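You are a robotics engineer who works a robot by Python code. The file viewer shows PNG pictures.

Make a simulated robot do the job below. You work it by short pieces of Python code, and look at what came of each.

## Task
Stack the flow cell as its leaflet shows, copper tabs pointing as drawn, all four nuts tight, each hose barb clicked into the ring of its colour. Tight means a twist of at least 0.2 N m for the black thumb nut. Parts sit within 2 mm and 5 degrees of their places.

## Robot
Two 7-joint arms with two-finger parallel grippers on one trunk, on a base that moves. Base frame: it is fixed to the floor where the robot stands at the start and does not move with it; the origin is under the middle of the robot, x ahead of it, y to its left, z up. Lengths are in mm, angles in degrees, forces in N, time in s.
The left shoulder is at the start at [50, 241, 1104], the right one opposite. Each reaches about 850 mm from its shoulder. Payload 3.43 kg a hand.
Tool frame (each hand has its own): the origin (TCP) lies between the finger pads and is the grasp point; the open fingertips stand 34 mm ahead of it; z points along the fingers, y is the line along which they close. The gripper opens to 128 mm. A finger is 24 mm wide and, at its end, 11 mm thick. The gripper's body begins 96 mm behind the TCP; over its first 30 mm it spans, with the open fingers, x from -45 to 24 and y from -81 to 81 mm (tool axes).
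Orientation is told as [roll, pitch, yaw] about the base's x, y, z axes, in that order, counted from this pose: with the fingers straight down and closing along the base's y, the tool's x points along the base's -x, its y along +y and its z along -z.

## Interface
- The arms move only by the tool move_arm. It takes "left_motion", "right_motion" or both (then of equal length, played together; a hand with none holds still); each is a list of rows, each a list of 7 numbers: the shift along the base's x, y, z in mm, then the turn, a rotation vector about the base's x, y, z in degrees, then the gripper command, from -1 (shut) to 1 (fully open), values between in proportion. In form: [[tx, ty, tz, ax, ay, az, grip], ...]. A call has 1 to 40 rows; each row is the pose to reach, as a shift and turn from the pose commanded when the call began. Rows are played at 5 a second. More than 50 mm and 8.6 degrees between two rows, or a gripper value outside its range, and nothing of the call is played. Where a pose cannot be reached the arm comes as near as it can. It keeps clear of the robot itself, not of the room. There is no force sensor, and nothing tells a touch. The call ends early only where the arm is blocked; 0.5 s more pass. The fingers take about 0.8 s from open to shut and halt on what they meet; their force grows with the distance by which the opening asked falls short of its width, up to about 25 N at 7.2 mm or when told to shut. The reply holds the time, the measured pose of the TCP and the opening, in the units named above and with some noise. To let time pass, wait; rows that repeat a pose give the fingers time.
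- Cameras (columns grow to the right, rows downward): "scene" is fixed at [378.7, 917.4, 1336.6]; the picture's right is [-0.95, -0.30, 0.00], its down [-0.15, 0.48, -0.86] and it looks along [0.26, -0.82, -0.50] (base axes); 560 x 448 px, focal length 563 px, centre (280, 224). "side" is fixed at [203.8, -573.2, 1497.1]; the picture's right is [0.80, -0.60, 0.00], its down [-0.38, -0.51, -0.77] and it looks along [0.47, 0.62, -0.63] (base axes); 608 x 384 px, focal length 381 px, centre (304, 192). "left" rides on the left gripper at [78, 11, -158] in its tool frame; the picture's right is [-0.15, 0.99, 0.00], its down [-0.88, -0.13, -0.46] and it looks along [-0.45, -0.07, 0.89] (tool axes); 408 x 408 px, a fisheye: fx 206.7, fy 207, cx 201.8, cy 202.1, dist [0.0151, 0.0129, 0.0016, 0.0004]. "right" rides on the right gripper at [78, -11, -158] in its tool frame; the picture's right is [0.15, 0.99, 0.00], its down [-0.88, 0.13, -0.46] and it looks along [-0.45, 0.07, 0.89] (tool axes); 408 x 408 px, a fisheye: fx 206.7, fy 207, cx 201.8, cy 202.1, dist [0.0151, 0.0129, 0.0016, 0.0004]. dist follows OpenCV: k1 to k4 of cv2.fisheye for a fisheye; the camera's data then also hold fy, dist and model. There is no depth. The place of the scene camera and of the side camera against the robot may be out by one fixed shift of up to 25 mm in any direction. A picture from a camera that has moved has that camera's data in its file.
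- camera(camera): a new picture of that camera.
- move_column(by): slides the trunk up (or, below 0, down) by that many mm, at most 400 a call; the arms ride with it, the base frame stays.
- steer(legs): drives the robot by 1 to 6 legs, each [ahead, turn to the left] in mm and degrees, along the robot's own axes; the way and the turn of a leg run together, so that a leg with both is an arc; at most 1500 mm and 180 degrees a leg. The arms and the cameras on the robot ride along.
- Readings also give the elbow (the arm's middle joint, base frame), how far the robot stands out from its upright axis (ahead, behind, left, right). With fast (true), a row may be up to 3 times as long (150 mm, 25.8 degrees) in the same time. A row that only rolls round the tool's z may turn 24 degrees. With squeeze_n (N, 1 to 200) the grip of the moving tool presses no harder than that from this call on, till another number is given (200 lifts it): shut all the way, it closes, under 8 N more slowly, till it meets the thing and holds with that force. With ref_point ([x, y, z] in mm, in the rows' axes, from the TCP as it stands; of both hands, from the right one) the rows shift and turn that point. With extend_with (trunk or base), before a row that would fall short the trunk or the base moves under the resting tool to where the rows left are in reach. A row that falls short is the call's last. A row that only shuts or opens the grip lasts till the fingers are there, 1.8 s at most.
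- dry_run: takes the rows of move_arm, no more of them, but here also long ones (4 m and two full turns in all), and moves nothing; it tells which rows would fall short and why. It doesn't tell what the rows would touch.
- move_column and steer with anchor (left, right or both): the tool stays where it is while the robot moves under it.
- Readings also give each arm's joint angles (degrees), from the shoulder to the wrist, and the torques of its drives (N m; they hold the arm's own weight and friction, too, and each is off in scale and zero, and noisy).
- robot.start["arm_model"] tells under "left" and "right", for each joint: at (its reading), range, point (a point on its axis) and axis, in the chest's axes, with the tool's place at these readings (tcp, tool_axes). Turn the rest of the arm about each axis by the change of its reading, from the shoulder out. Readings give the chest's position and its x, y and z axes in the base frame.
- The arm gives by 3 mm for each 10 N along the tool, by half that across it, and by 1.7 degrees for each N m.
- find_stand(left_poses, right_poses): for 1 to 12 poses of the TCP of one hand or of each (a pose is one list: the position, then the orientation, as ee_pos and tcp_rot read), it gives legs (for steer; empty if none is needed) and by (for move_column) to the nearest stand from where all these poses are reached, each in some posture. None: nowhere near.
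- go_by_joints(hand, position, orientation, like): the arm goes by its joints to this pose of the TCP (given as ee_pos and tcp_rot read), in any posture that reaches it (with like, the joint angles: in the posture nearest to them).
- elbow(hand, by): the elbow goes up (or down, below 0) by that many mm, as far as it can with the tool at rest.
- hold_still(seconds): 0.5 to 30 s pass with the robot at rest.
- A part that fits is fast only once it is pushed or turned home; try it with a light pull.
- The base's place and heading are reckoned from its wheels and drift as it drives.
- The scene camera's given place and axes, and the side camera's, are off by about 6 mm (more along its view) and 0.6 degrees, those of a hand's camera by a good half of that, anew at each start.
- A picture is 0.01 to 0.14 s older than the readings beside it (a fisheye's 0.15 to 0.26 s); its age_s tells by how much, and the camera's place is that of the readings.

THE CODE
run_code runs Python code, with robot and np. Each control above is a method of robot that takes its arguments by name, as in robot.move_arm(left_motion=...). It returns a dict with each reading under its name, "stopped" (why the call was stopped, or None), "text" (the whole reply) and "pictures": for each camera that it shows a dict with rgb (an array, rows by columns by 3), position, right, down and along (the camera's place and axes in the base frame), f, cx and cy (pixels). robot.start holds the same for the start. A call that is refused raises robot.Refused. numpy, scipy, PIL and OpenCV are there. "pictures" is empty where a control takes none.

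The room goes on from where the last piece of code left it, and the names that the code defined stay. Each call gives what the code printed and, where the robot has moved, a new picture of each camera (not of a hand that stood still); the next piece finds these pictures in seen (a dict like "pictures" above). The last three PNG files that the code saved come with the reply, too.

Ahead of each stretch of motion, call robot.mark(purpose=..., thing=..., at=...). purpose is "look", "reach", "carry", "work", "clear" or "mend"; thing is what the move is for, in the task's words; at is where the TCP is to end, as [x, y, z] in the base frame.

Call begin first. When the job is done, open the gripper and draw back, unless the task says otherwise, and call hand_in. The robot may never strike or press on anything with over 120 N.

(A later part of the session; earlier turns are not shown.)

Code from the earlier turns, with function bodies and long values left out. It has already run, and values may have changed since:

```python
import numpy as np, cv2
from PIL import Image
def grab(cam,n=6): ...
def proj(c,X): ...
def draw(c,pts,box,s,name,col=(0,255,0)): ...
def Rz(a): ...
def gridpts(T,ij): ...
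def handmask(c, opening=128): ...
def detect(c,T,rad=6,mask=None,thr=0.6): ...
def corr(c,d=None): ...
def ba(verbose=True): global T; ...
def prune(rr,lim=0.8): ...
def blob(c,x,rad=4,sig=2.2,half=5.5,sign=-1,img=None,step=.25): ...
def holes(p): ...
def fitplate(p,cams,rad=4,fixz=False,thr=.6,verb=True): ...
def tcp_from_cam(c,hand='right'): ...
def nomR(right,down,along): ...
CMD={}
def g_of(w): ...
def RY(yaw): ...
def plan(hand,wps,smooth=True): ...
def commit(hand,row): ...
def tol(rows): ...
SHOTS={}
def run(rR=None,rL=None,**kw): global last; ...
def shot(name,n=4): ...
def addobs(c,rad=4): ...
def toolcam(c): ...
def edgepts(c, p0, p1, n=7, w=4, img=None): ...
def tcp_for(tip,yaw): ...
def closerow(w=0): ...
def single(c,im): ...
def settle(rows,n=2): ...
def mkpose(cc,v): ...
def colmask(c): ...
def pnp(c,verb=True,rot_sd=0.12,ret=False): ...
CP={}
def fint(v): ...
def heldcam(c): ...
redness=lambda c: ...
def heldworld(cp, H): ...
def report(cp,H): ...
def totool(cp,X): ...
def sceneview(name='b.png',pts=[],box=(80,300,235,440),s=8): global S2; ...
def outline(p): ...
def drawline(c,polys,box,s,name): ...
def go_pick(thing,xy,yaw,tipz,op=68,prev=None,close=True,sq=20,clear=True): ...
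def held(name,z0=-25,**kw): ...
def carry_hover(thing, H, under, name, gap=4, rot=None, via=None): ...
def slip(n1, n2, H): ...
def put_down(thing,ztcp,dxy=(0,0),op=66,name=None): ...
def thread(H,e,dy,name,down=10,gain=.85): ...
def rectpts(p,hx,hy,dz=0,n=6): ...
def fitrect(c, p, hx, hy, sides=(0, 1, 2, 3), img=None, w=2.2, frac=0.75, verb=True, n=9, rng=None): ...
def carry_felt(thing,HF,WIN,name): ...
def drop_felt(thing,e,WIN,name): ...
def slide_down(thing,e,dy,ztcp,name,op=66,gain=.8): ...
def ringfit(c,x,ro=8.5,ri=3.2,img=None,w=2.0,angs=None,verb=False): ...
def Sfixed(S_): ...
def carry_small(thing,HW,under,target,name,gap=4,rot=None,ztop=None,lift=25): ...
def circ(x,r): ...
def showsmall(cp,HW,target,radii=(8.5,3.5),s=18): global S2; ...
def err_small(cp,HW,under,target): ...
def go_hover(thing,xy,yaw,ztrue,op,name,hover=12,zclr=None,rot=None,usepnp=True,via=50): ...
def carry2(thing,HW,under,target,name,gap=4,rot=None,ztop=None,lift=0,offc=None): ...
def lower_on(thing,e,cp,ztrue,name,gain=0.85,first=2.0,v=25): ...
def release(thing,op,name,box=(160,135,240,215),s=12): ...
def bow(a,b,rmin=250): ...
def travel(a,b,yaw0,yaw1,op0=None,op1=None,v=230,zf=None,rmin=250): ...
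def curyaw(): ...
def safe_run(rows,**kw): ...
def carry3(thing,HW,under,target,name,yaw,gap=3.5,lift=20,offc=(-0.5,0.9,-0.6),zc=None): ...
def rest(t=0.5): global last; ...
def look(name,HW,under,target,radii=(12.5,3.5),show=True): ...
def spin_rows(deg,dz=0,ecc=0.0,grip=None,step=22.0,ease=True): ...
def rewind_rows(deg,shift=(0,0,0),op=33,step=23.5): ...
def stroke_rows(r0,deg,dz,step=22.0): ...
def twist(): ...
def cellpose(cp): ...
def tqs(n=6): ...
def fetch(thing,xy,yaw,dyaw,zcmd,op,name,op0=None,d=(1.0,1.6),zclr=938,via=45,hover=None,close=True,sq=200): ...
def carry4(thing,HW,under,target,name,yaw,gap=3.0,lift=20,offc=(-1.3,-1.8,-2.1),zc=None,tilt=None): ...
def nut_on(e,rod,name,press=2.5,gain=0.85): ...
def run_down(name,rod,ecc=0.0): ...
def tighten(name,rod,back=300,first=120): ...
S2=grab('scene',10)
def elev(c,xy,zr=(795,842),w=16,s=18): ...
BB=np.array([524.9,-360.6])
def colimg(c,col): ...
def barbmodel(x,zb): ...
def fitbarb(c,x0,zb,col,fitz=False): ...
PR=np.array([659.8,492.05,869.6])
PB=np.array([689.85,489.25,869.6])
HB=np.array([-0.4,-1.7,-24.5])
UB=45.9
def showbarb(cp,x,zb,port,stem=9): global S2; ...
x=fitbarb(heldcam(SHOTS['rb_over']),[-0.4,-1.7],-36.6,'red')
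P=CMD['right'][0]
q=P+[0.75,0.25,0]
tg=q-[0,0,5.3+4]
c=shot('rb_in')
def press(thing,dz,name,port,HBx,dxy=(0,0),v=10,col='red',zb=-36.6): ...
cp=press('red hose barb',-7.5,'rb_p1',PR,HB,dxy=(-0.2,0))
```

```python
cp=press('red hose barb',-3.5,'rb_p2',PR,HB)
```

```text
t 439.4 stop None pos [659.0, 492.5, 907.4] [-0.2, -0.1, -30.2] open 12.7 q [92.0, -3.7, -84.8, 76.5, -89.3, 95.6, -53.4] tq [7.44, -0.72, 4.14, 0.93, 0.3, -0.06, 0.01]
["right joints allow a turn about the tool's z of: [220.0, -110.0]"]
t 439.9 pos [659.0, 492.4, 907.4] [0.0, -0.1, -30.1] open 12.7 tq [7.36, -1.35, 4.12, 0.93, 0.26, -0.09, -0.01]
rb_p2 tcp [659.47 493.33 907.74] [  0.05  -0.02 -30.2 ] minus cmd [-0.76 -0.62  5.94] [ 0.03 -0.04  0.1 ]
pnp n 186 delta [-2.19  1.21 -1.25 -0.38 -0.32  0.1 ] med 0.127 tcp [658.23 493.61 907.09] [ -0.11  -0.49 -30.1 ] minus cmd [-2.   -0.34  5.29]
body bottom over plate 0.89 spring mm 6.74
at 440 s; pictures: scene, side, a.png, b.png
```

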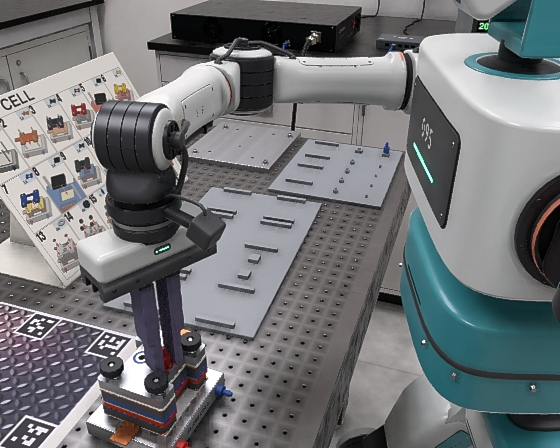

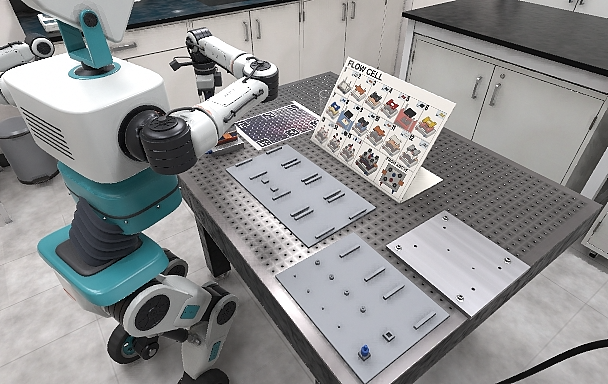

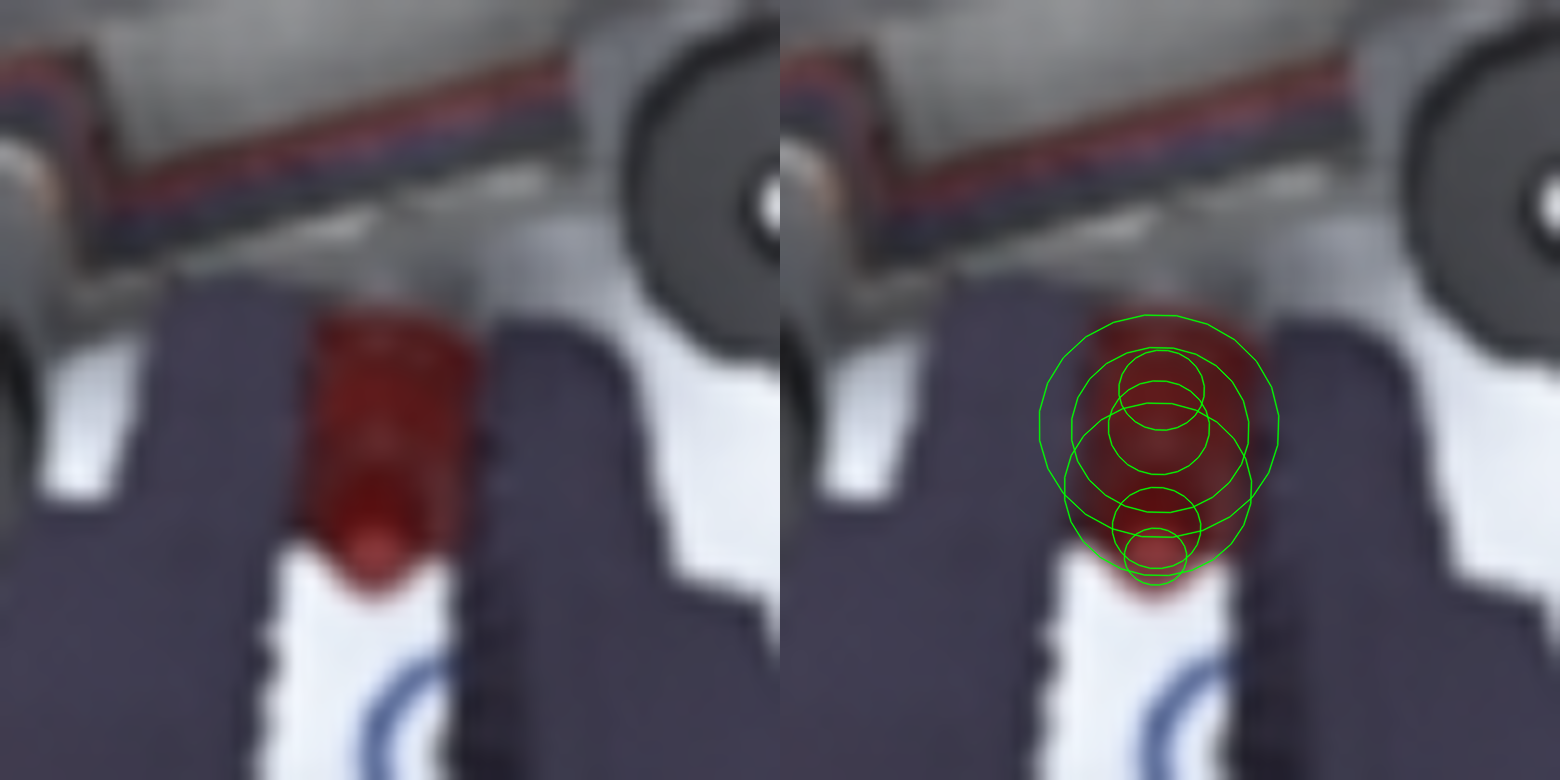

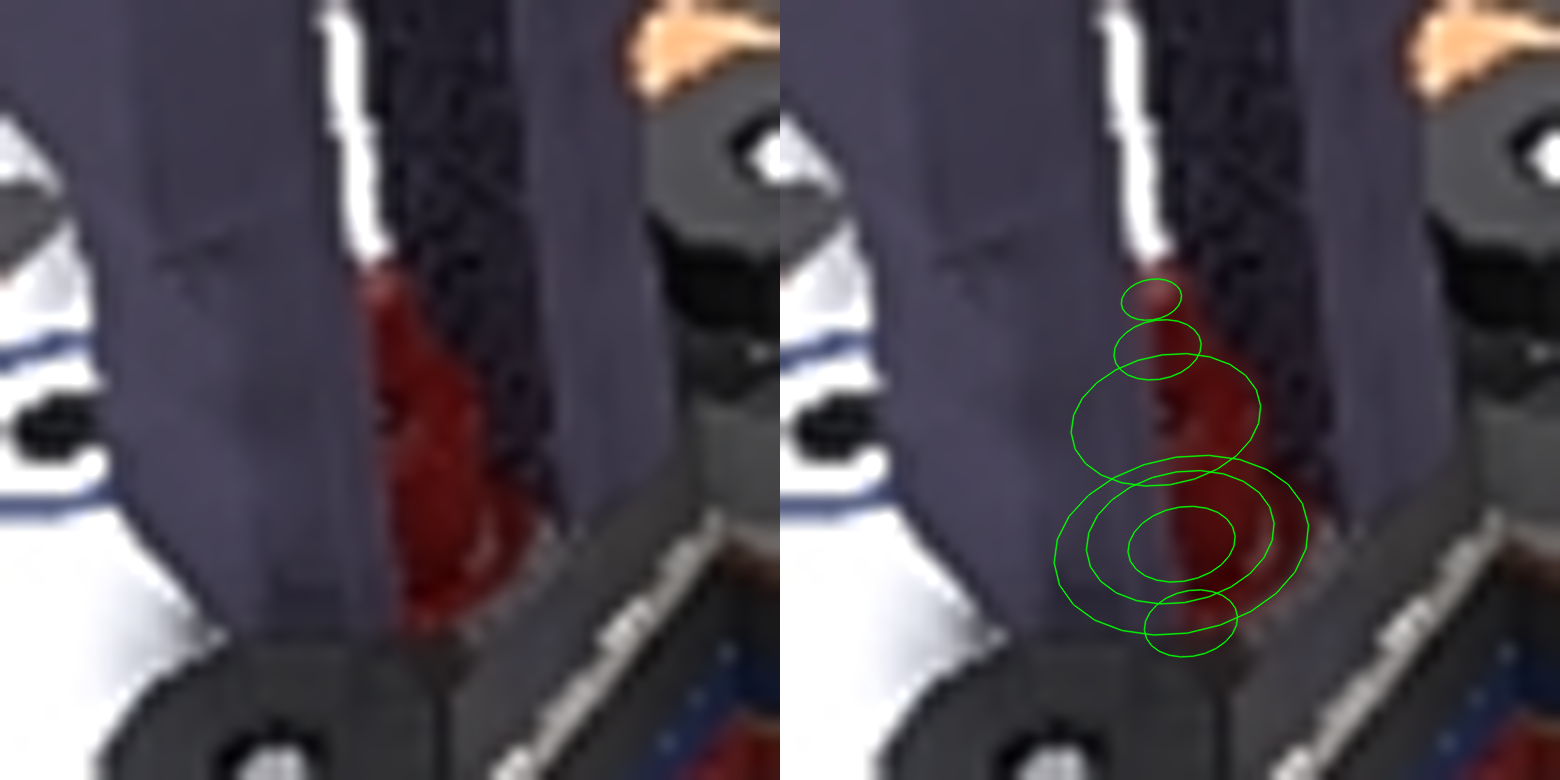

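```python
cp=press('red hose barb',-7,'rb_p3',PR,HB,dxy=(0.3,0),v=12)
```

```text
t 441.1 stop None pos [660.7, 493.3, 905.2] [0.2, -0.1, -30.1] open 12.8 q [91.7, -3.5, -84.9, 76.7, -89.6, 95.1, -53.5] tq [3.84, -0.13, -0.76, 0.31, -0.09, -0.27, -0.03]
["right joints allow a turn about the tool's z of: [220.0, -110.0]"]
t 441.6 pos [660.8, 493.3, 905.2] [0.2, -0.1, -30.1] open 12.7 tq [4.0, -0.29, -0.66, 0.29, -0.08, -0.22, -0.02]
rb_p3 tcp [659.82 492.56 903.62] [  0.21  -0.05 -30.12] minus cmd [-0.72 -1.39  8.82] [ 0.16 -0.15  0.18]
pnp n 181 delta [-2.19  1.64  0.63 -0.28 -0.23  0.1 ] med 0.119 tcp [658.3  493.54 904.67] [  0.08  -0.39 -30.03] minus cmd [-2.23 -0.41  9.87]
body bottom over plate -1.53 spring mm 11.32
at 442 s; pictures: scene, side, a.png, b.png
```

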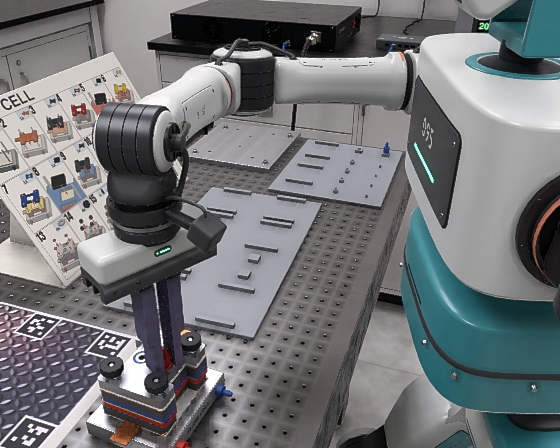

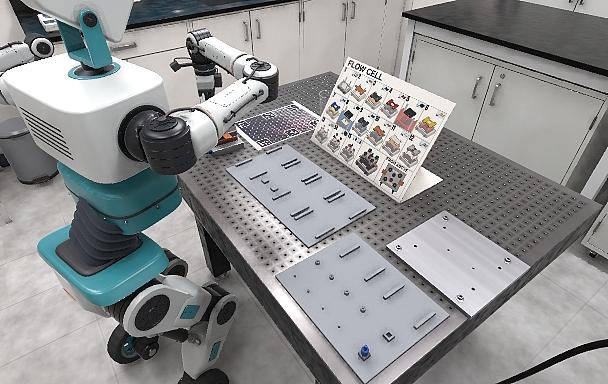

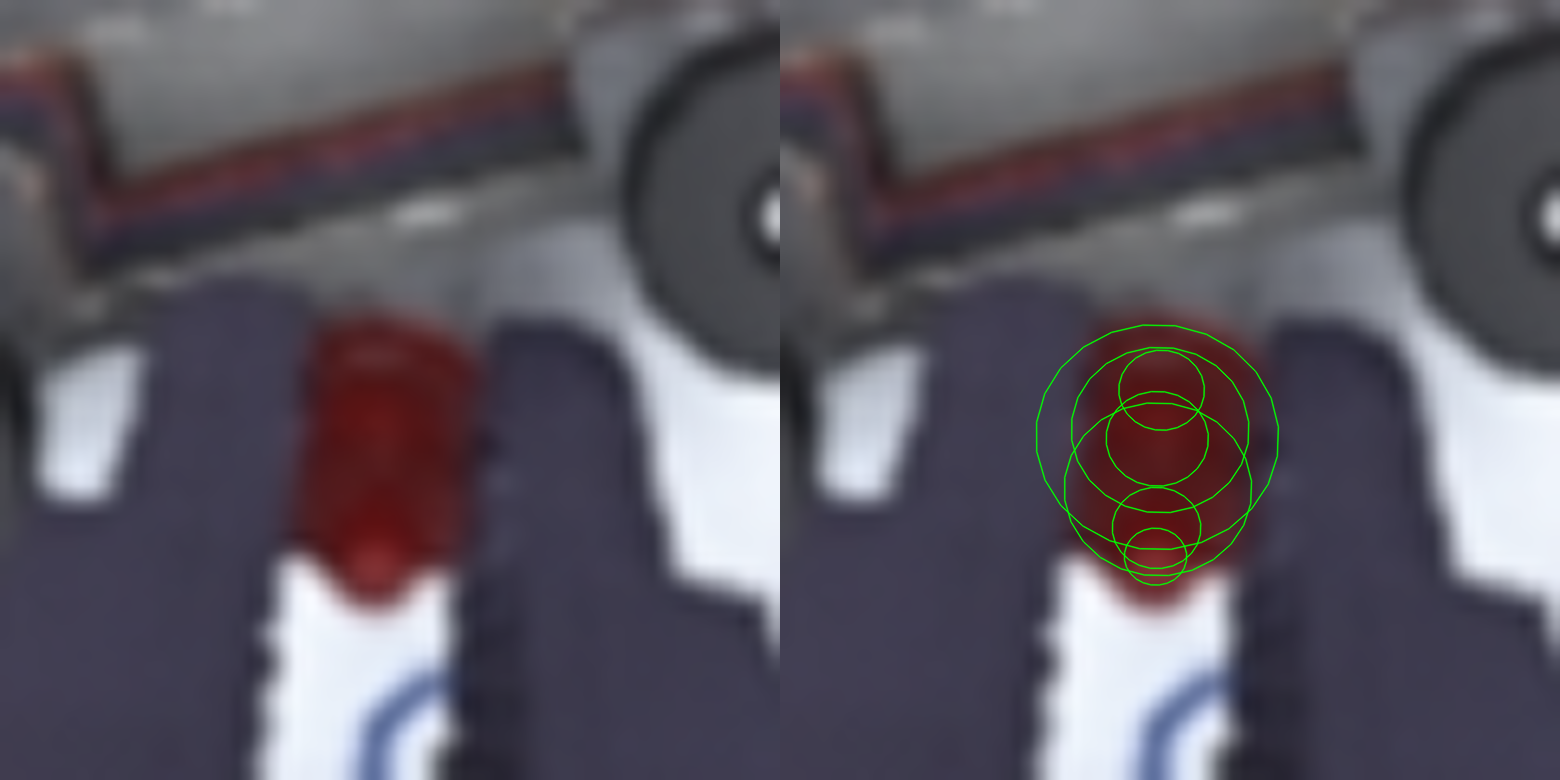

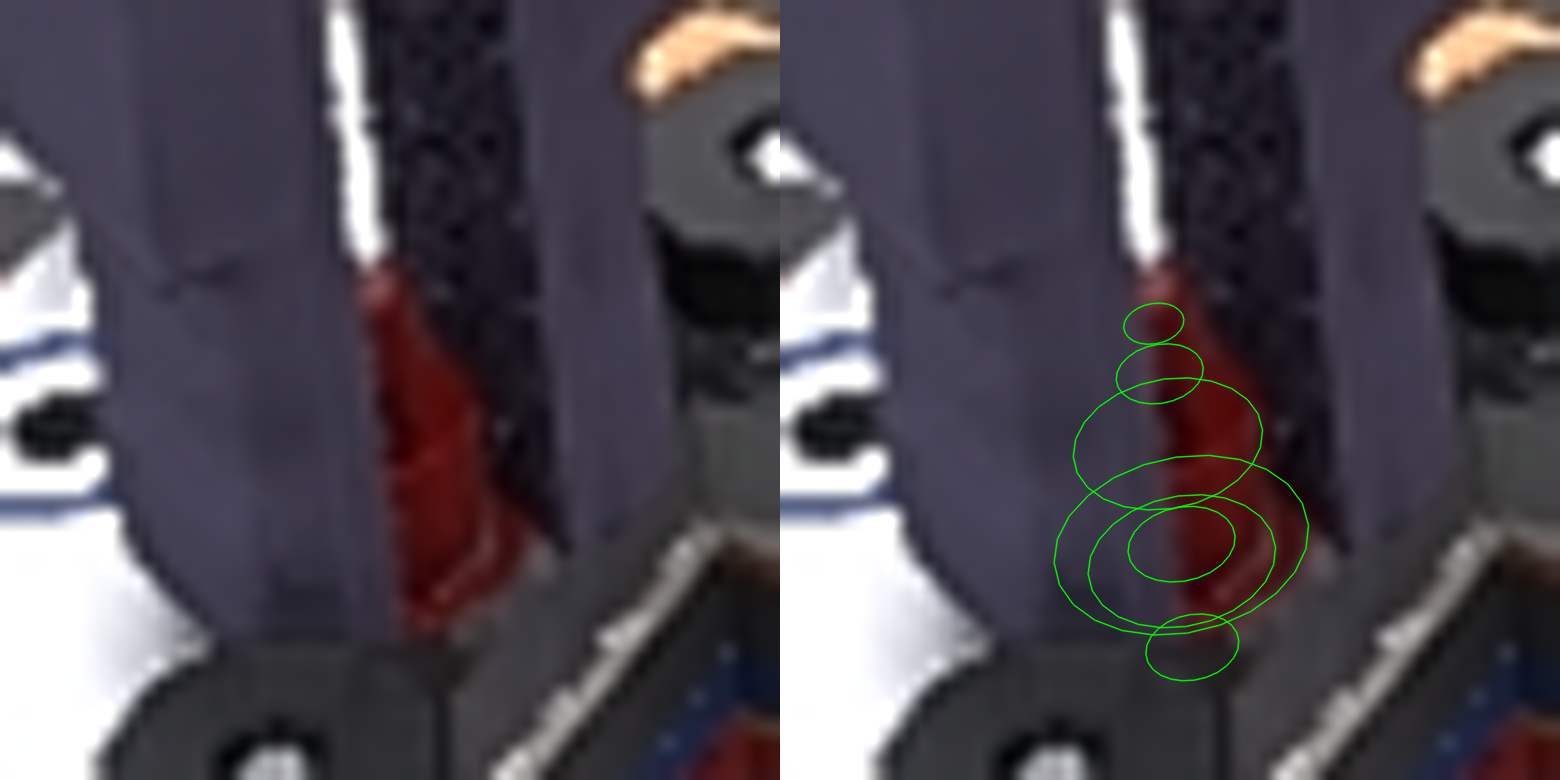

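```python
cp=press('red hose barb',11.3+3.0,'rb_pull',PR,HB,dxy=(-0.3,0),v=18,zb=-34.2)
```

```text
t 442.9 stop None pos [660.9, 493.5, 905.2] [-0.1, 0.1, -30.2] open 12.7 q [91.8, -3.6, -84.9, 76.6, -89.2, 95.4, -53.5] tq [13.56, 1.13, 10.67, 0.49, 0.05, 0.37, 0.0]
["right joints allow a turn about the tool's z of: [220.0, -110.0]"]
t 443.4 pos [661.0, 493.5, 905.2] [-0.1, 0.1, -30.2] open 12.7 tq [13.18, 1.09, 11.16, -0.09, -0.1, 0.22, -0.04]
rb_pull tcp [659.2  493.91 904.3 ] [ -0.14   0.13 -30.1 ] minus cmd [-1.04 -0.04 -4.8 ] [-0.05  0.18  0.2 ]
pnp n 177 delta [-1.52  0.76 -0.2  -0.38 -0.29  0.08] med 0.117 tcp [658.53 493.72 904.65] [ -0.32  -0.31 -30.02] minus cmd [-1.7  -0.23 -4.45]
body bottom over plate 0.85 spring mm -3.0
at 443 s; pictures: scene, side, a.png, b.png
```

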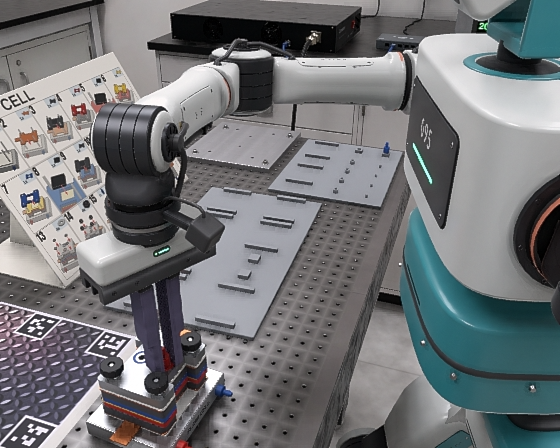

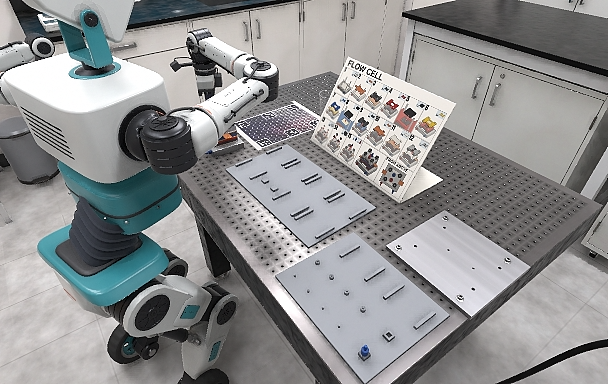

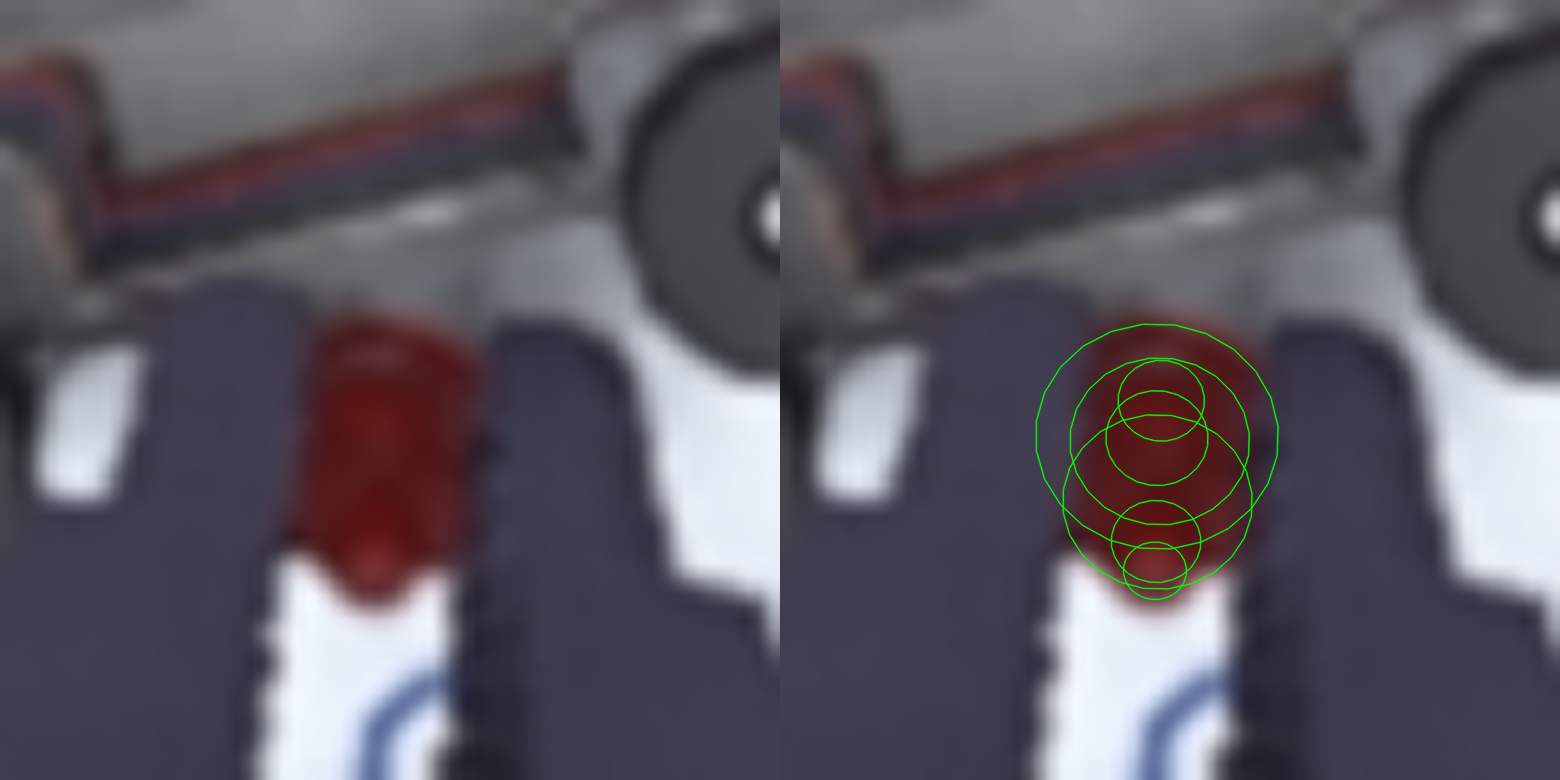

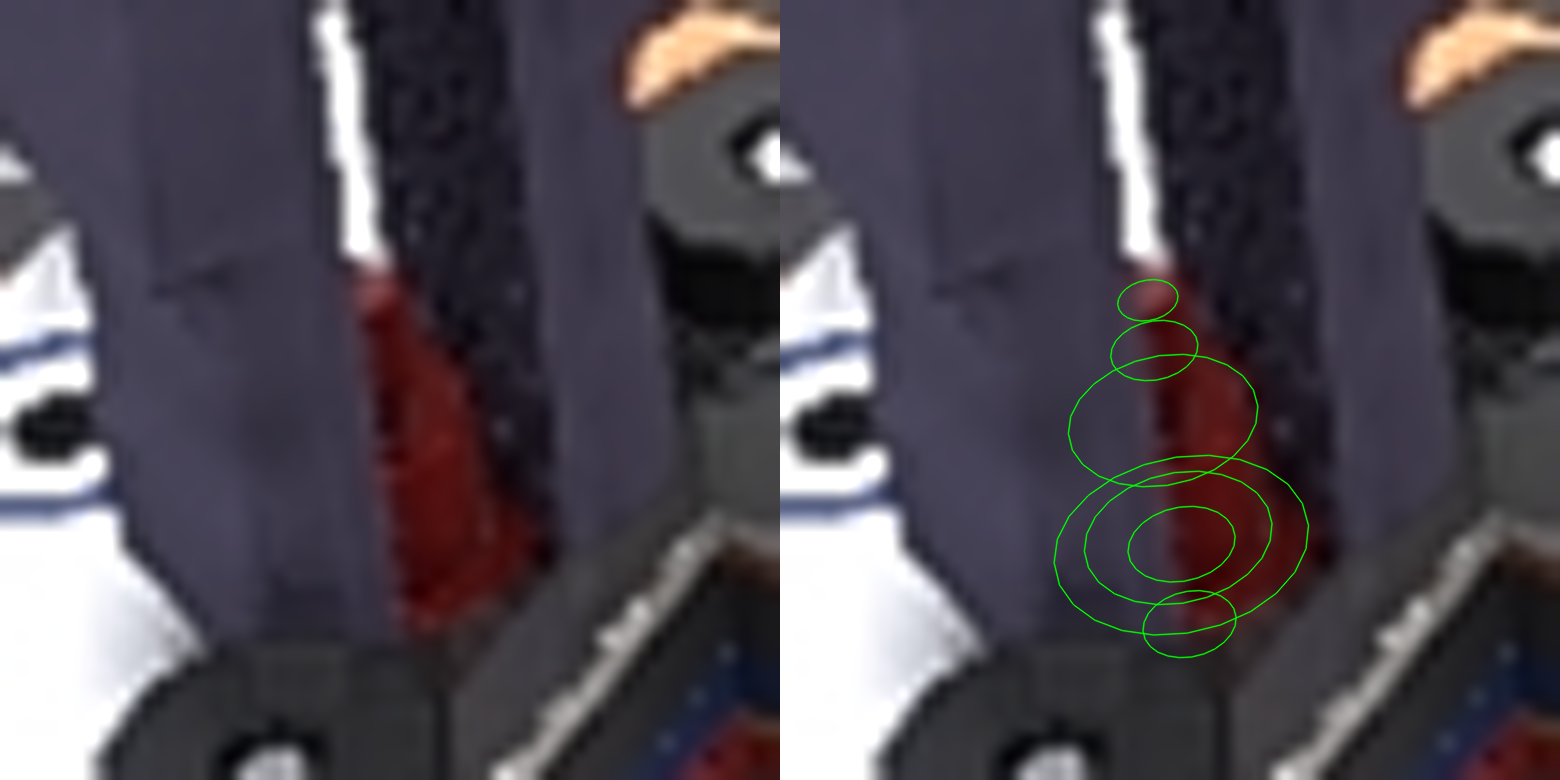

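```python
cp=fetch('blue hose barb',(525.7,-358.3),-90,-90-curyaw(),847.2,30,'bb_grip',op0=19,d=(0,0),via=45,zclr=946)
hc=heldcam(SHOTS['bb_grip']); x=fitbarb(hc,[-0.45,-1],-36.9,'blue'); print(x)
drawline(hc,barbmodel(x,-36.9),(175,160,225,215),16,'a.png'); sceneview('b.png',box=(80,305,235,445))
sd=grab('side',6); sd['hand']='side'; Image.fromarray(np.hstack([elev(corr(S2),BB,w=25,s=14),elev(Sfixed(S2),PR[:2],zr=(860,907),w=25,s=14)])).save('c.png')
```

```text
t 444.4 stop None pos [661.3, 494.5, 906.8] [-0.1, 0.1, -30.2] open 18.7 q [92.0, -3.6, -84.7, 76.4, -89.1, 95.6, -53.6] tq [11.01, -0.22, 8.44, 0.14, 0.0, 0.14, -0.03]
["right joints allow a turn about the tool's z of: [220.0, -110.0]"]
t 451.2 stop None pos [525.8, -358.5, 845.4] [0.1, 0.0, -90.0] open 12.4 q [91.2, 133.7, -94.2, 92.1, -90.9, 86.6, -115.5] tq [-3.64, -0.48, 9.01, 0.41, -0.01, 0.2, -0.04]
["right joints allow a turn about the tool's z of: [290.0, -50.0]"]
bb_grip tcp [ 526.89 -358.77  845.41] [  0.1   -0.07 -89.91] minus cmd [ 1.19 -0.47 -1.79] [-0.07 -0.1   0.09]
pnp failed too many indices for array: array is 1-dimensional, but 2 were indexed
[-0.65 -0.89]
at 451 s; pictures: scene, right, side, a.png, b.png, c.png
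```

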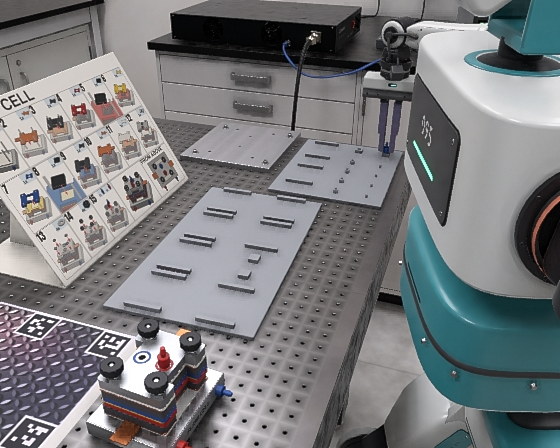

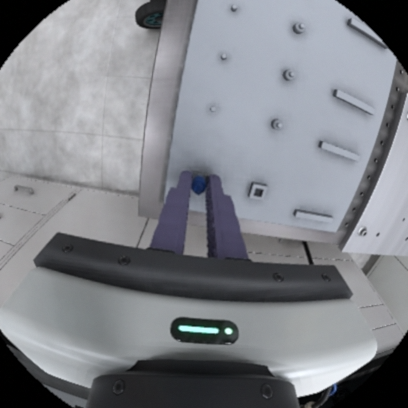

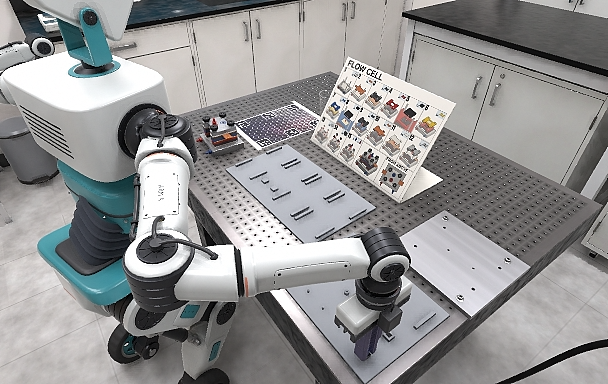

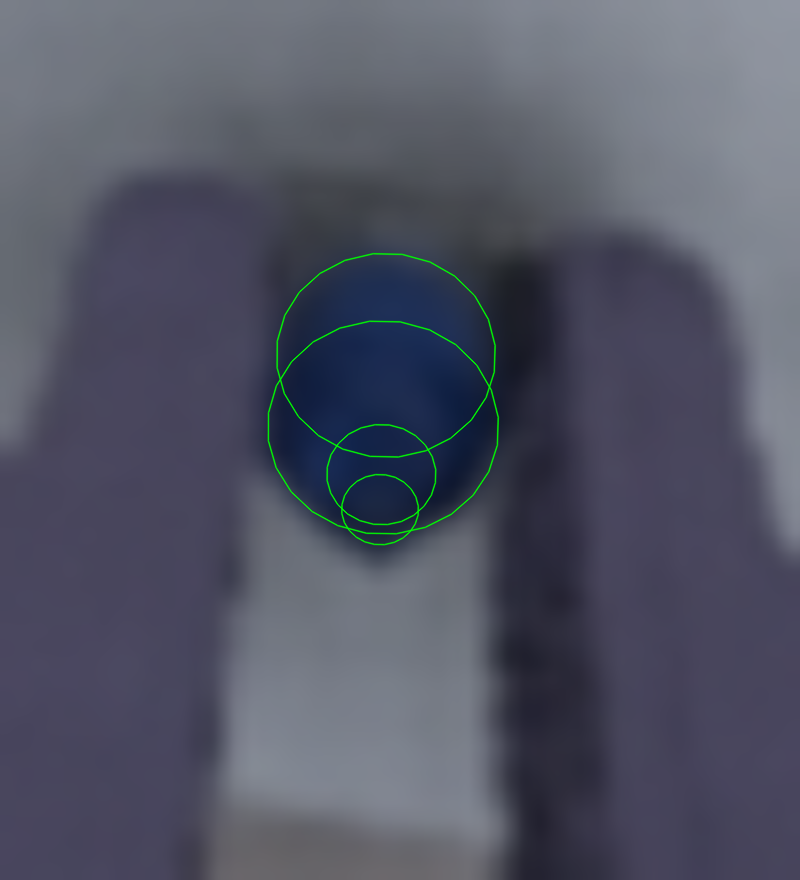

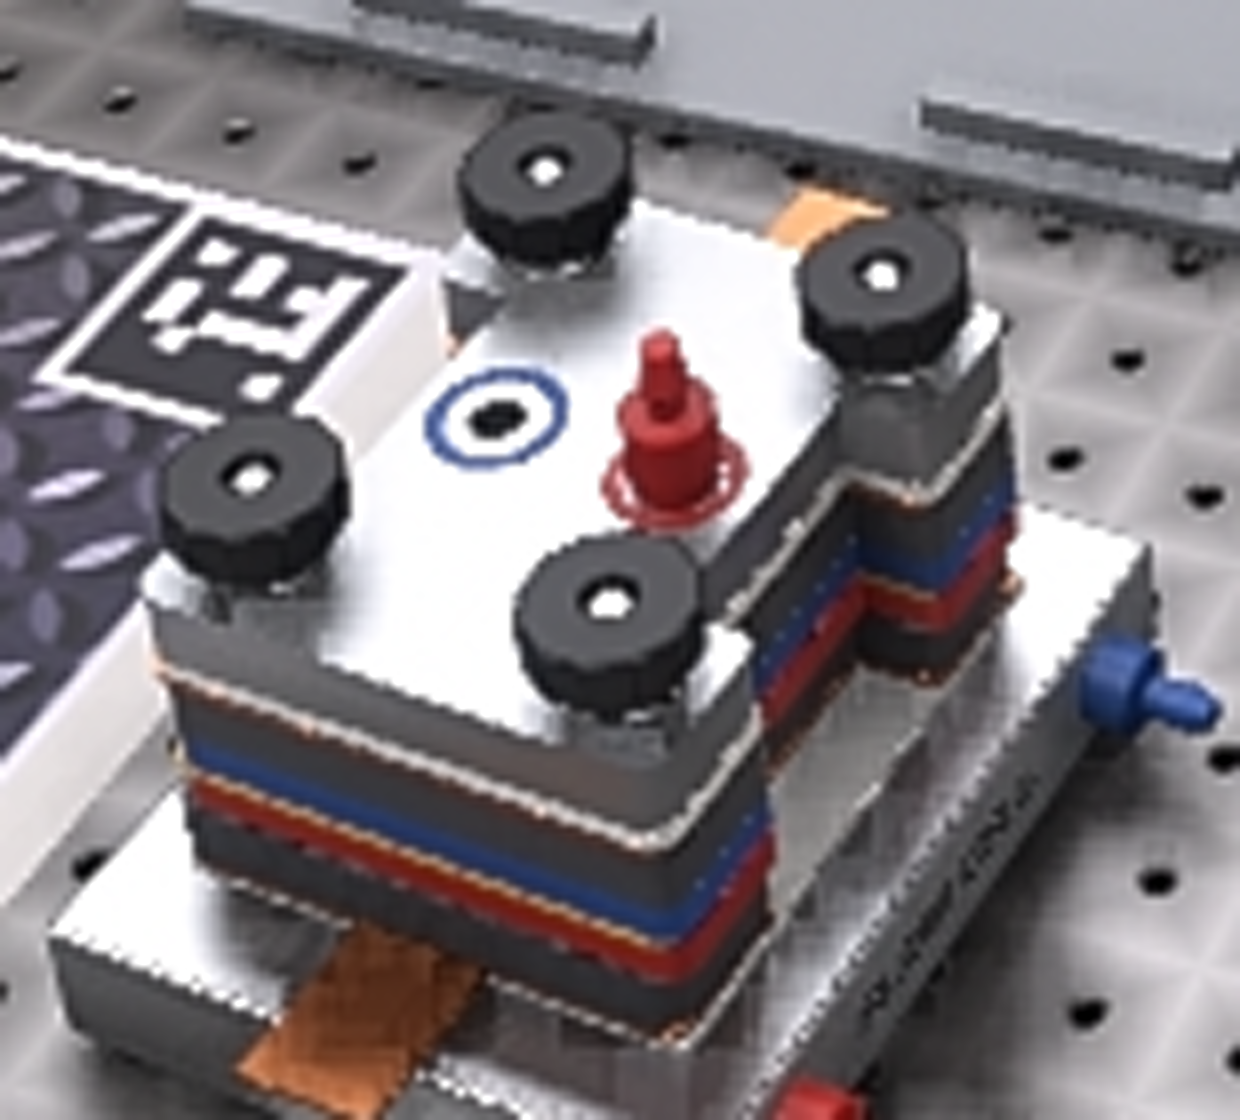

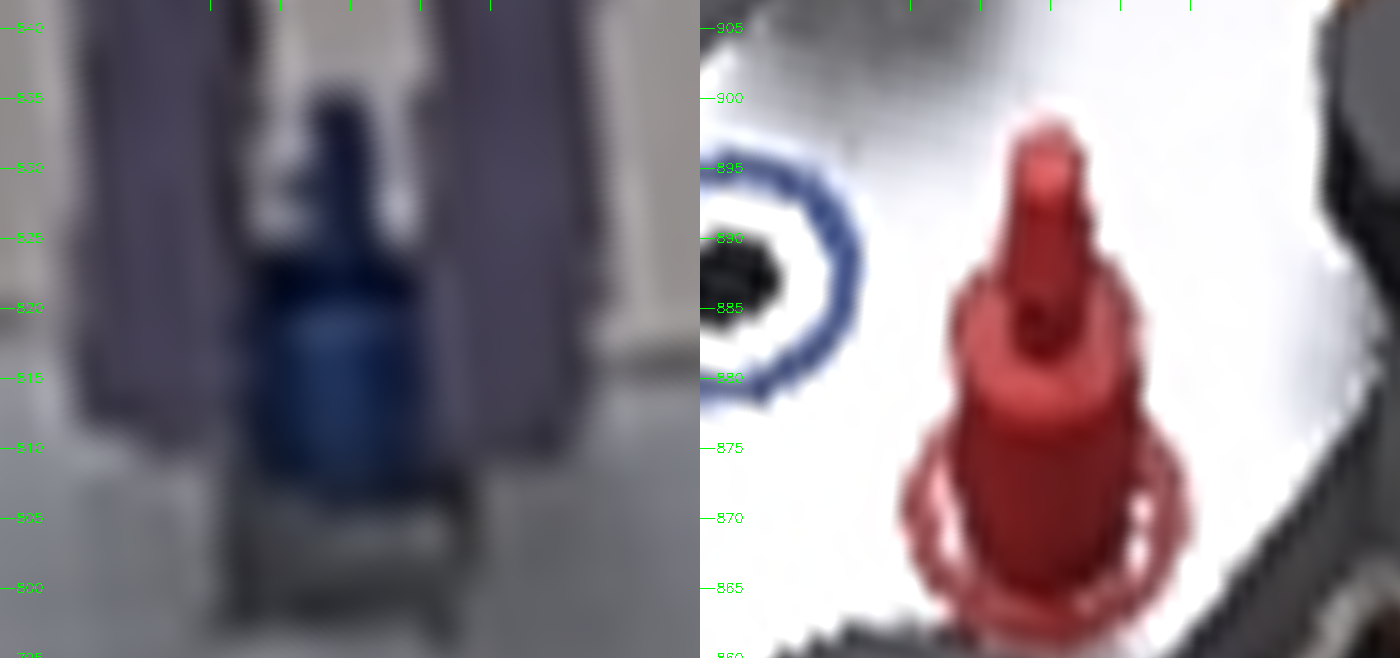

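```python
HB=np.array([-0.4,-0.75,-24.8]); UB=46.2
e,cp=carry4('blue hose barb',HB,UB,PB,'bb_over',-30.3,gap=4.5,lift=18,offc=(-1.7,-0.3,-1.45),zc=948)
x=fitbarb(heldcam(SHOTS['bb_over']),[-0.4,-0.8],-36.9,'blue'); print(x)
showbarb(cp,HB[:2],-36.9,PB)
```

```text
t 457.3 stop None pos [691.8, 489.7, 919.5] [0.0, 0.1, -30.2] open 12.4 q [93.1, -2.7, -85.0, 71.7, -88.4, 95.4, -59.0] tq [11.89, 0.03, 8.27, -0.08, -0.04, 0.13, -0.05]
["right joints allow a turn about the tool's z of: [230.0, -110.0]"]
t 457.8 pos [691.8, 489.6, 919.7] [0.1, 0.1, -30.2] open 12.4 tq [12.23, 0.77, 8.51, 0.12, 0.01, 0.18, -0.03]
bb_over tcp [690.31 490.22 918.26] [  0.08   0.12 -30.34] minus cmd [-0.79 -0.05 -3.49] [ 0.13  0.06 -0.04]
pnp n 181 delta [-1.67  0.63  0.15 -0.34 -0.27  0.12] med 0.12 tcp [689.46 490.04 918.92] [ -0.08  -0.29 -30.22] minus cmd [-1.64 -0.23 -2.83]
underside minus target [ 0.23 -0.1   3.12]
[ 0.12 -0.87]
at 458 s; pictures: scene, right, side, a.png, b.png
```

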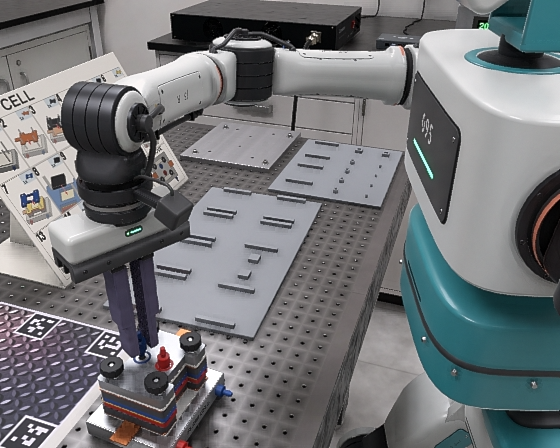

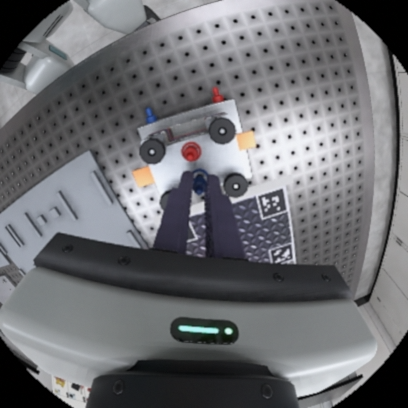

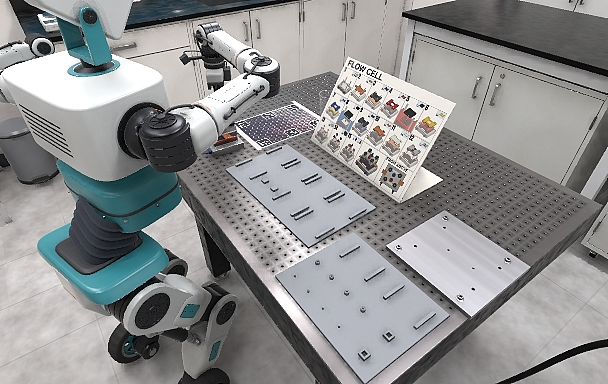

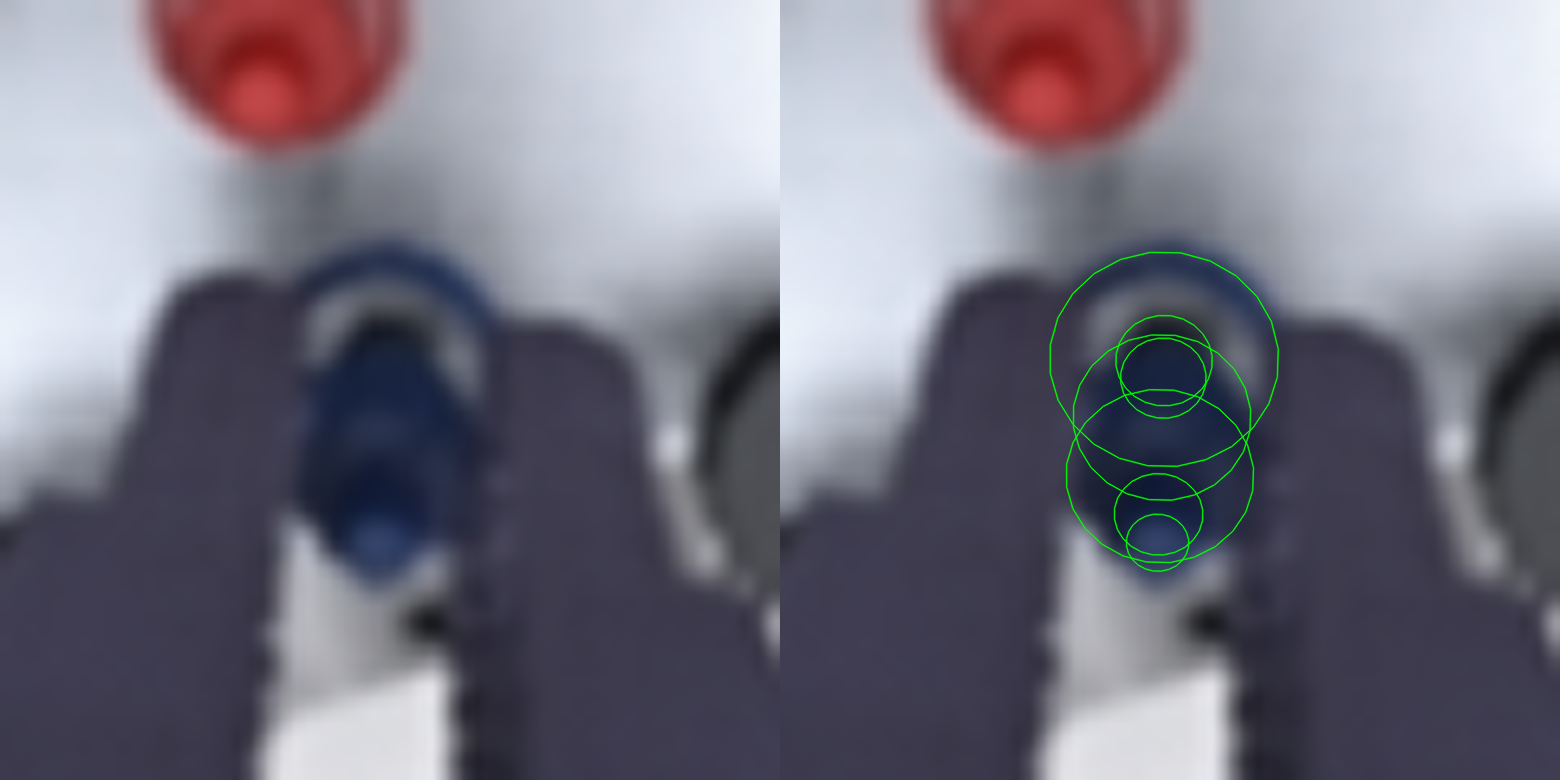

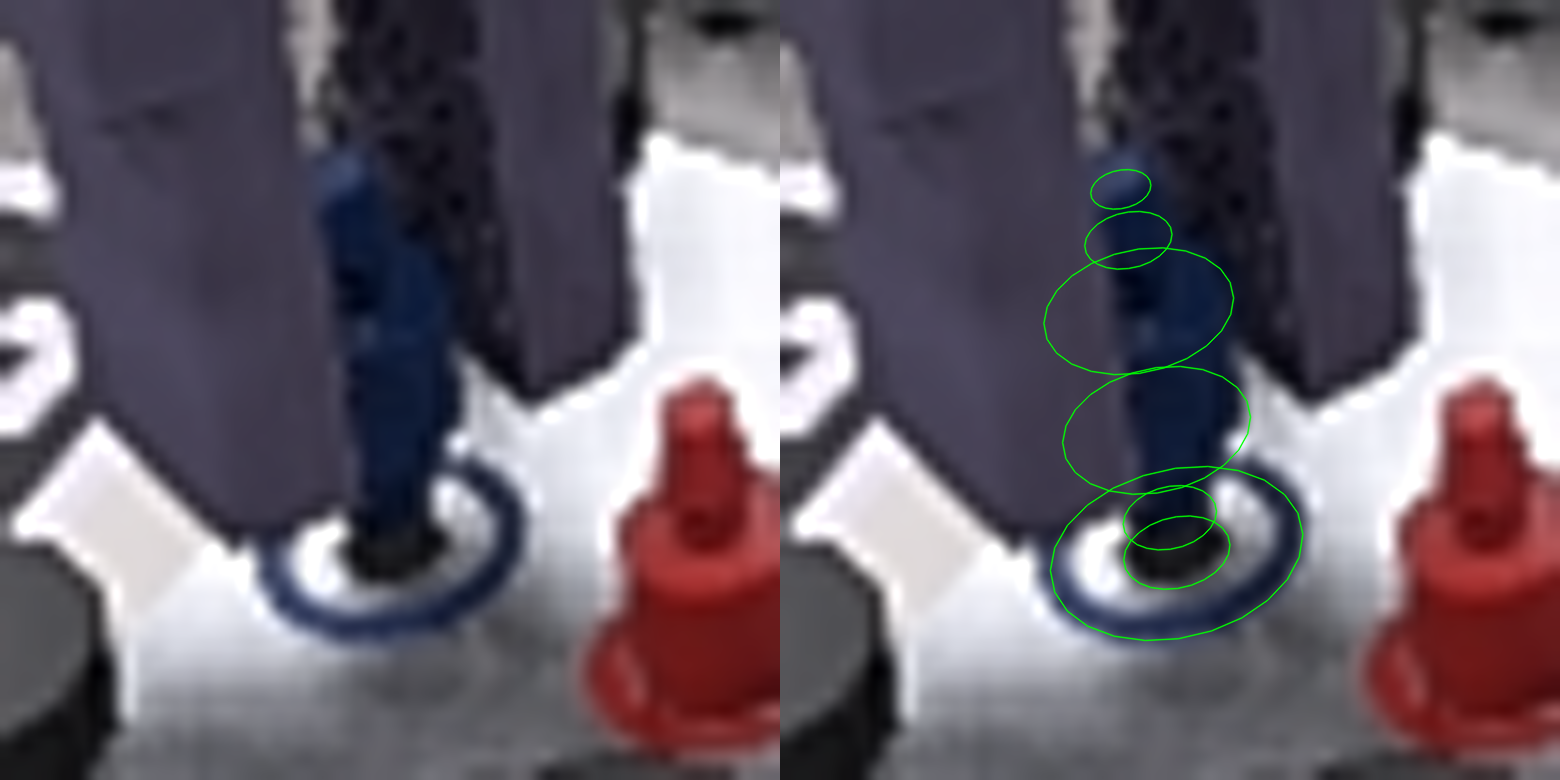

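```python
P=CMD['right'][0]; q=P+[-0.15,0.1,0]; tg=q+[0.3,0,-21.8]
robot.mark(purpose='work',thing='blue hose barb',at=[q[0],q[1],909])
r=run(plan('right',[(q-[0,0,7],None,None,12),(tg,None,None,14)])); rest()
c=shot('bb_p1'); cp=pnp(c); CP['bb_p1']=cp
print('body bottom over plate',round(cp['tcp'][2]-36.9-PB[2],2),'spring mm',round(cp['tcp'][2]-CMD['right'][0][2]+2.6,2))
showbarb(cp,HB[:2],-36.9,PB)
```

```text
t 460.2 stop None pos [691.3, 489.5, 907.2] [0.3, 0.0, -30.2] open 12.4 q [92.0, -2.6, -85.9, 72.2, -89.4, 94.1, -58.8] tq [5.4, 0.94, 1.55, 0.39, -0.18, 0.07, 0.02]
["right joints allow a turn about the tool's z of: [230.0, -110.0]"]
t 460.7 pos [691.3, 489.4, 907.1] [0.3, 0.1, -30.2] open 12.4 tq [5.96, 0.51, 1.45, 0.16, -0.12, 0.14, -0.02]
bb_p1 tcp [690.46 491.16 906.15] [  0.41   0.1  -30.26] minus cmd [-0.79  0.79  6.2 ] [ 0.4  -0.12  0.04]
pnp n 171 delta [-2.06 -0.43  0.36 -0.29 -0.26  0.08] med 0.117 tcp [689.15 490.02 906.98] [  0.29  -0.27 -30.18] minus cmd [-2.1  -0.35  7.03]
body bottom over plate 0.48 spring mm 9.63
at 461 s; pictures: scene, right, side, a.png, b.png
```

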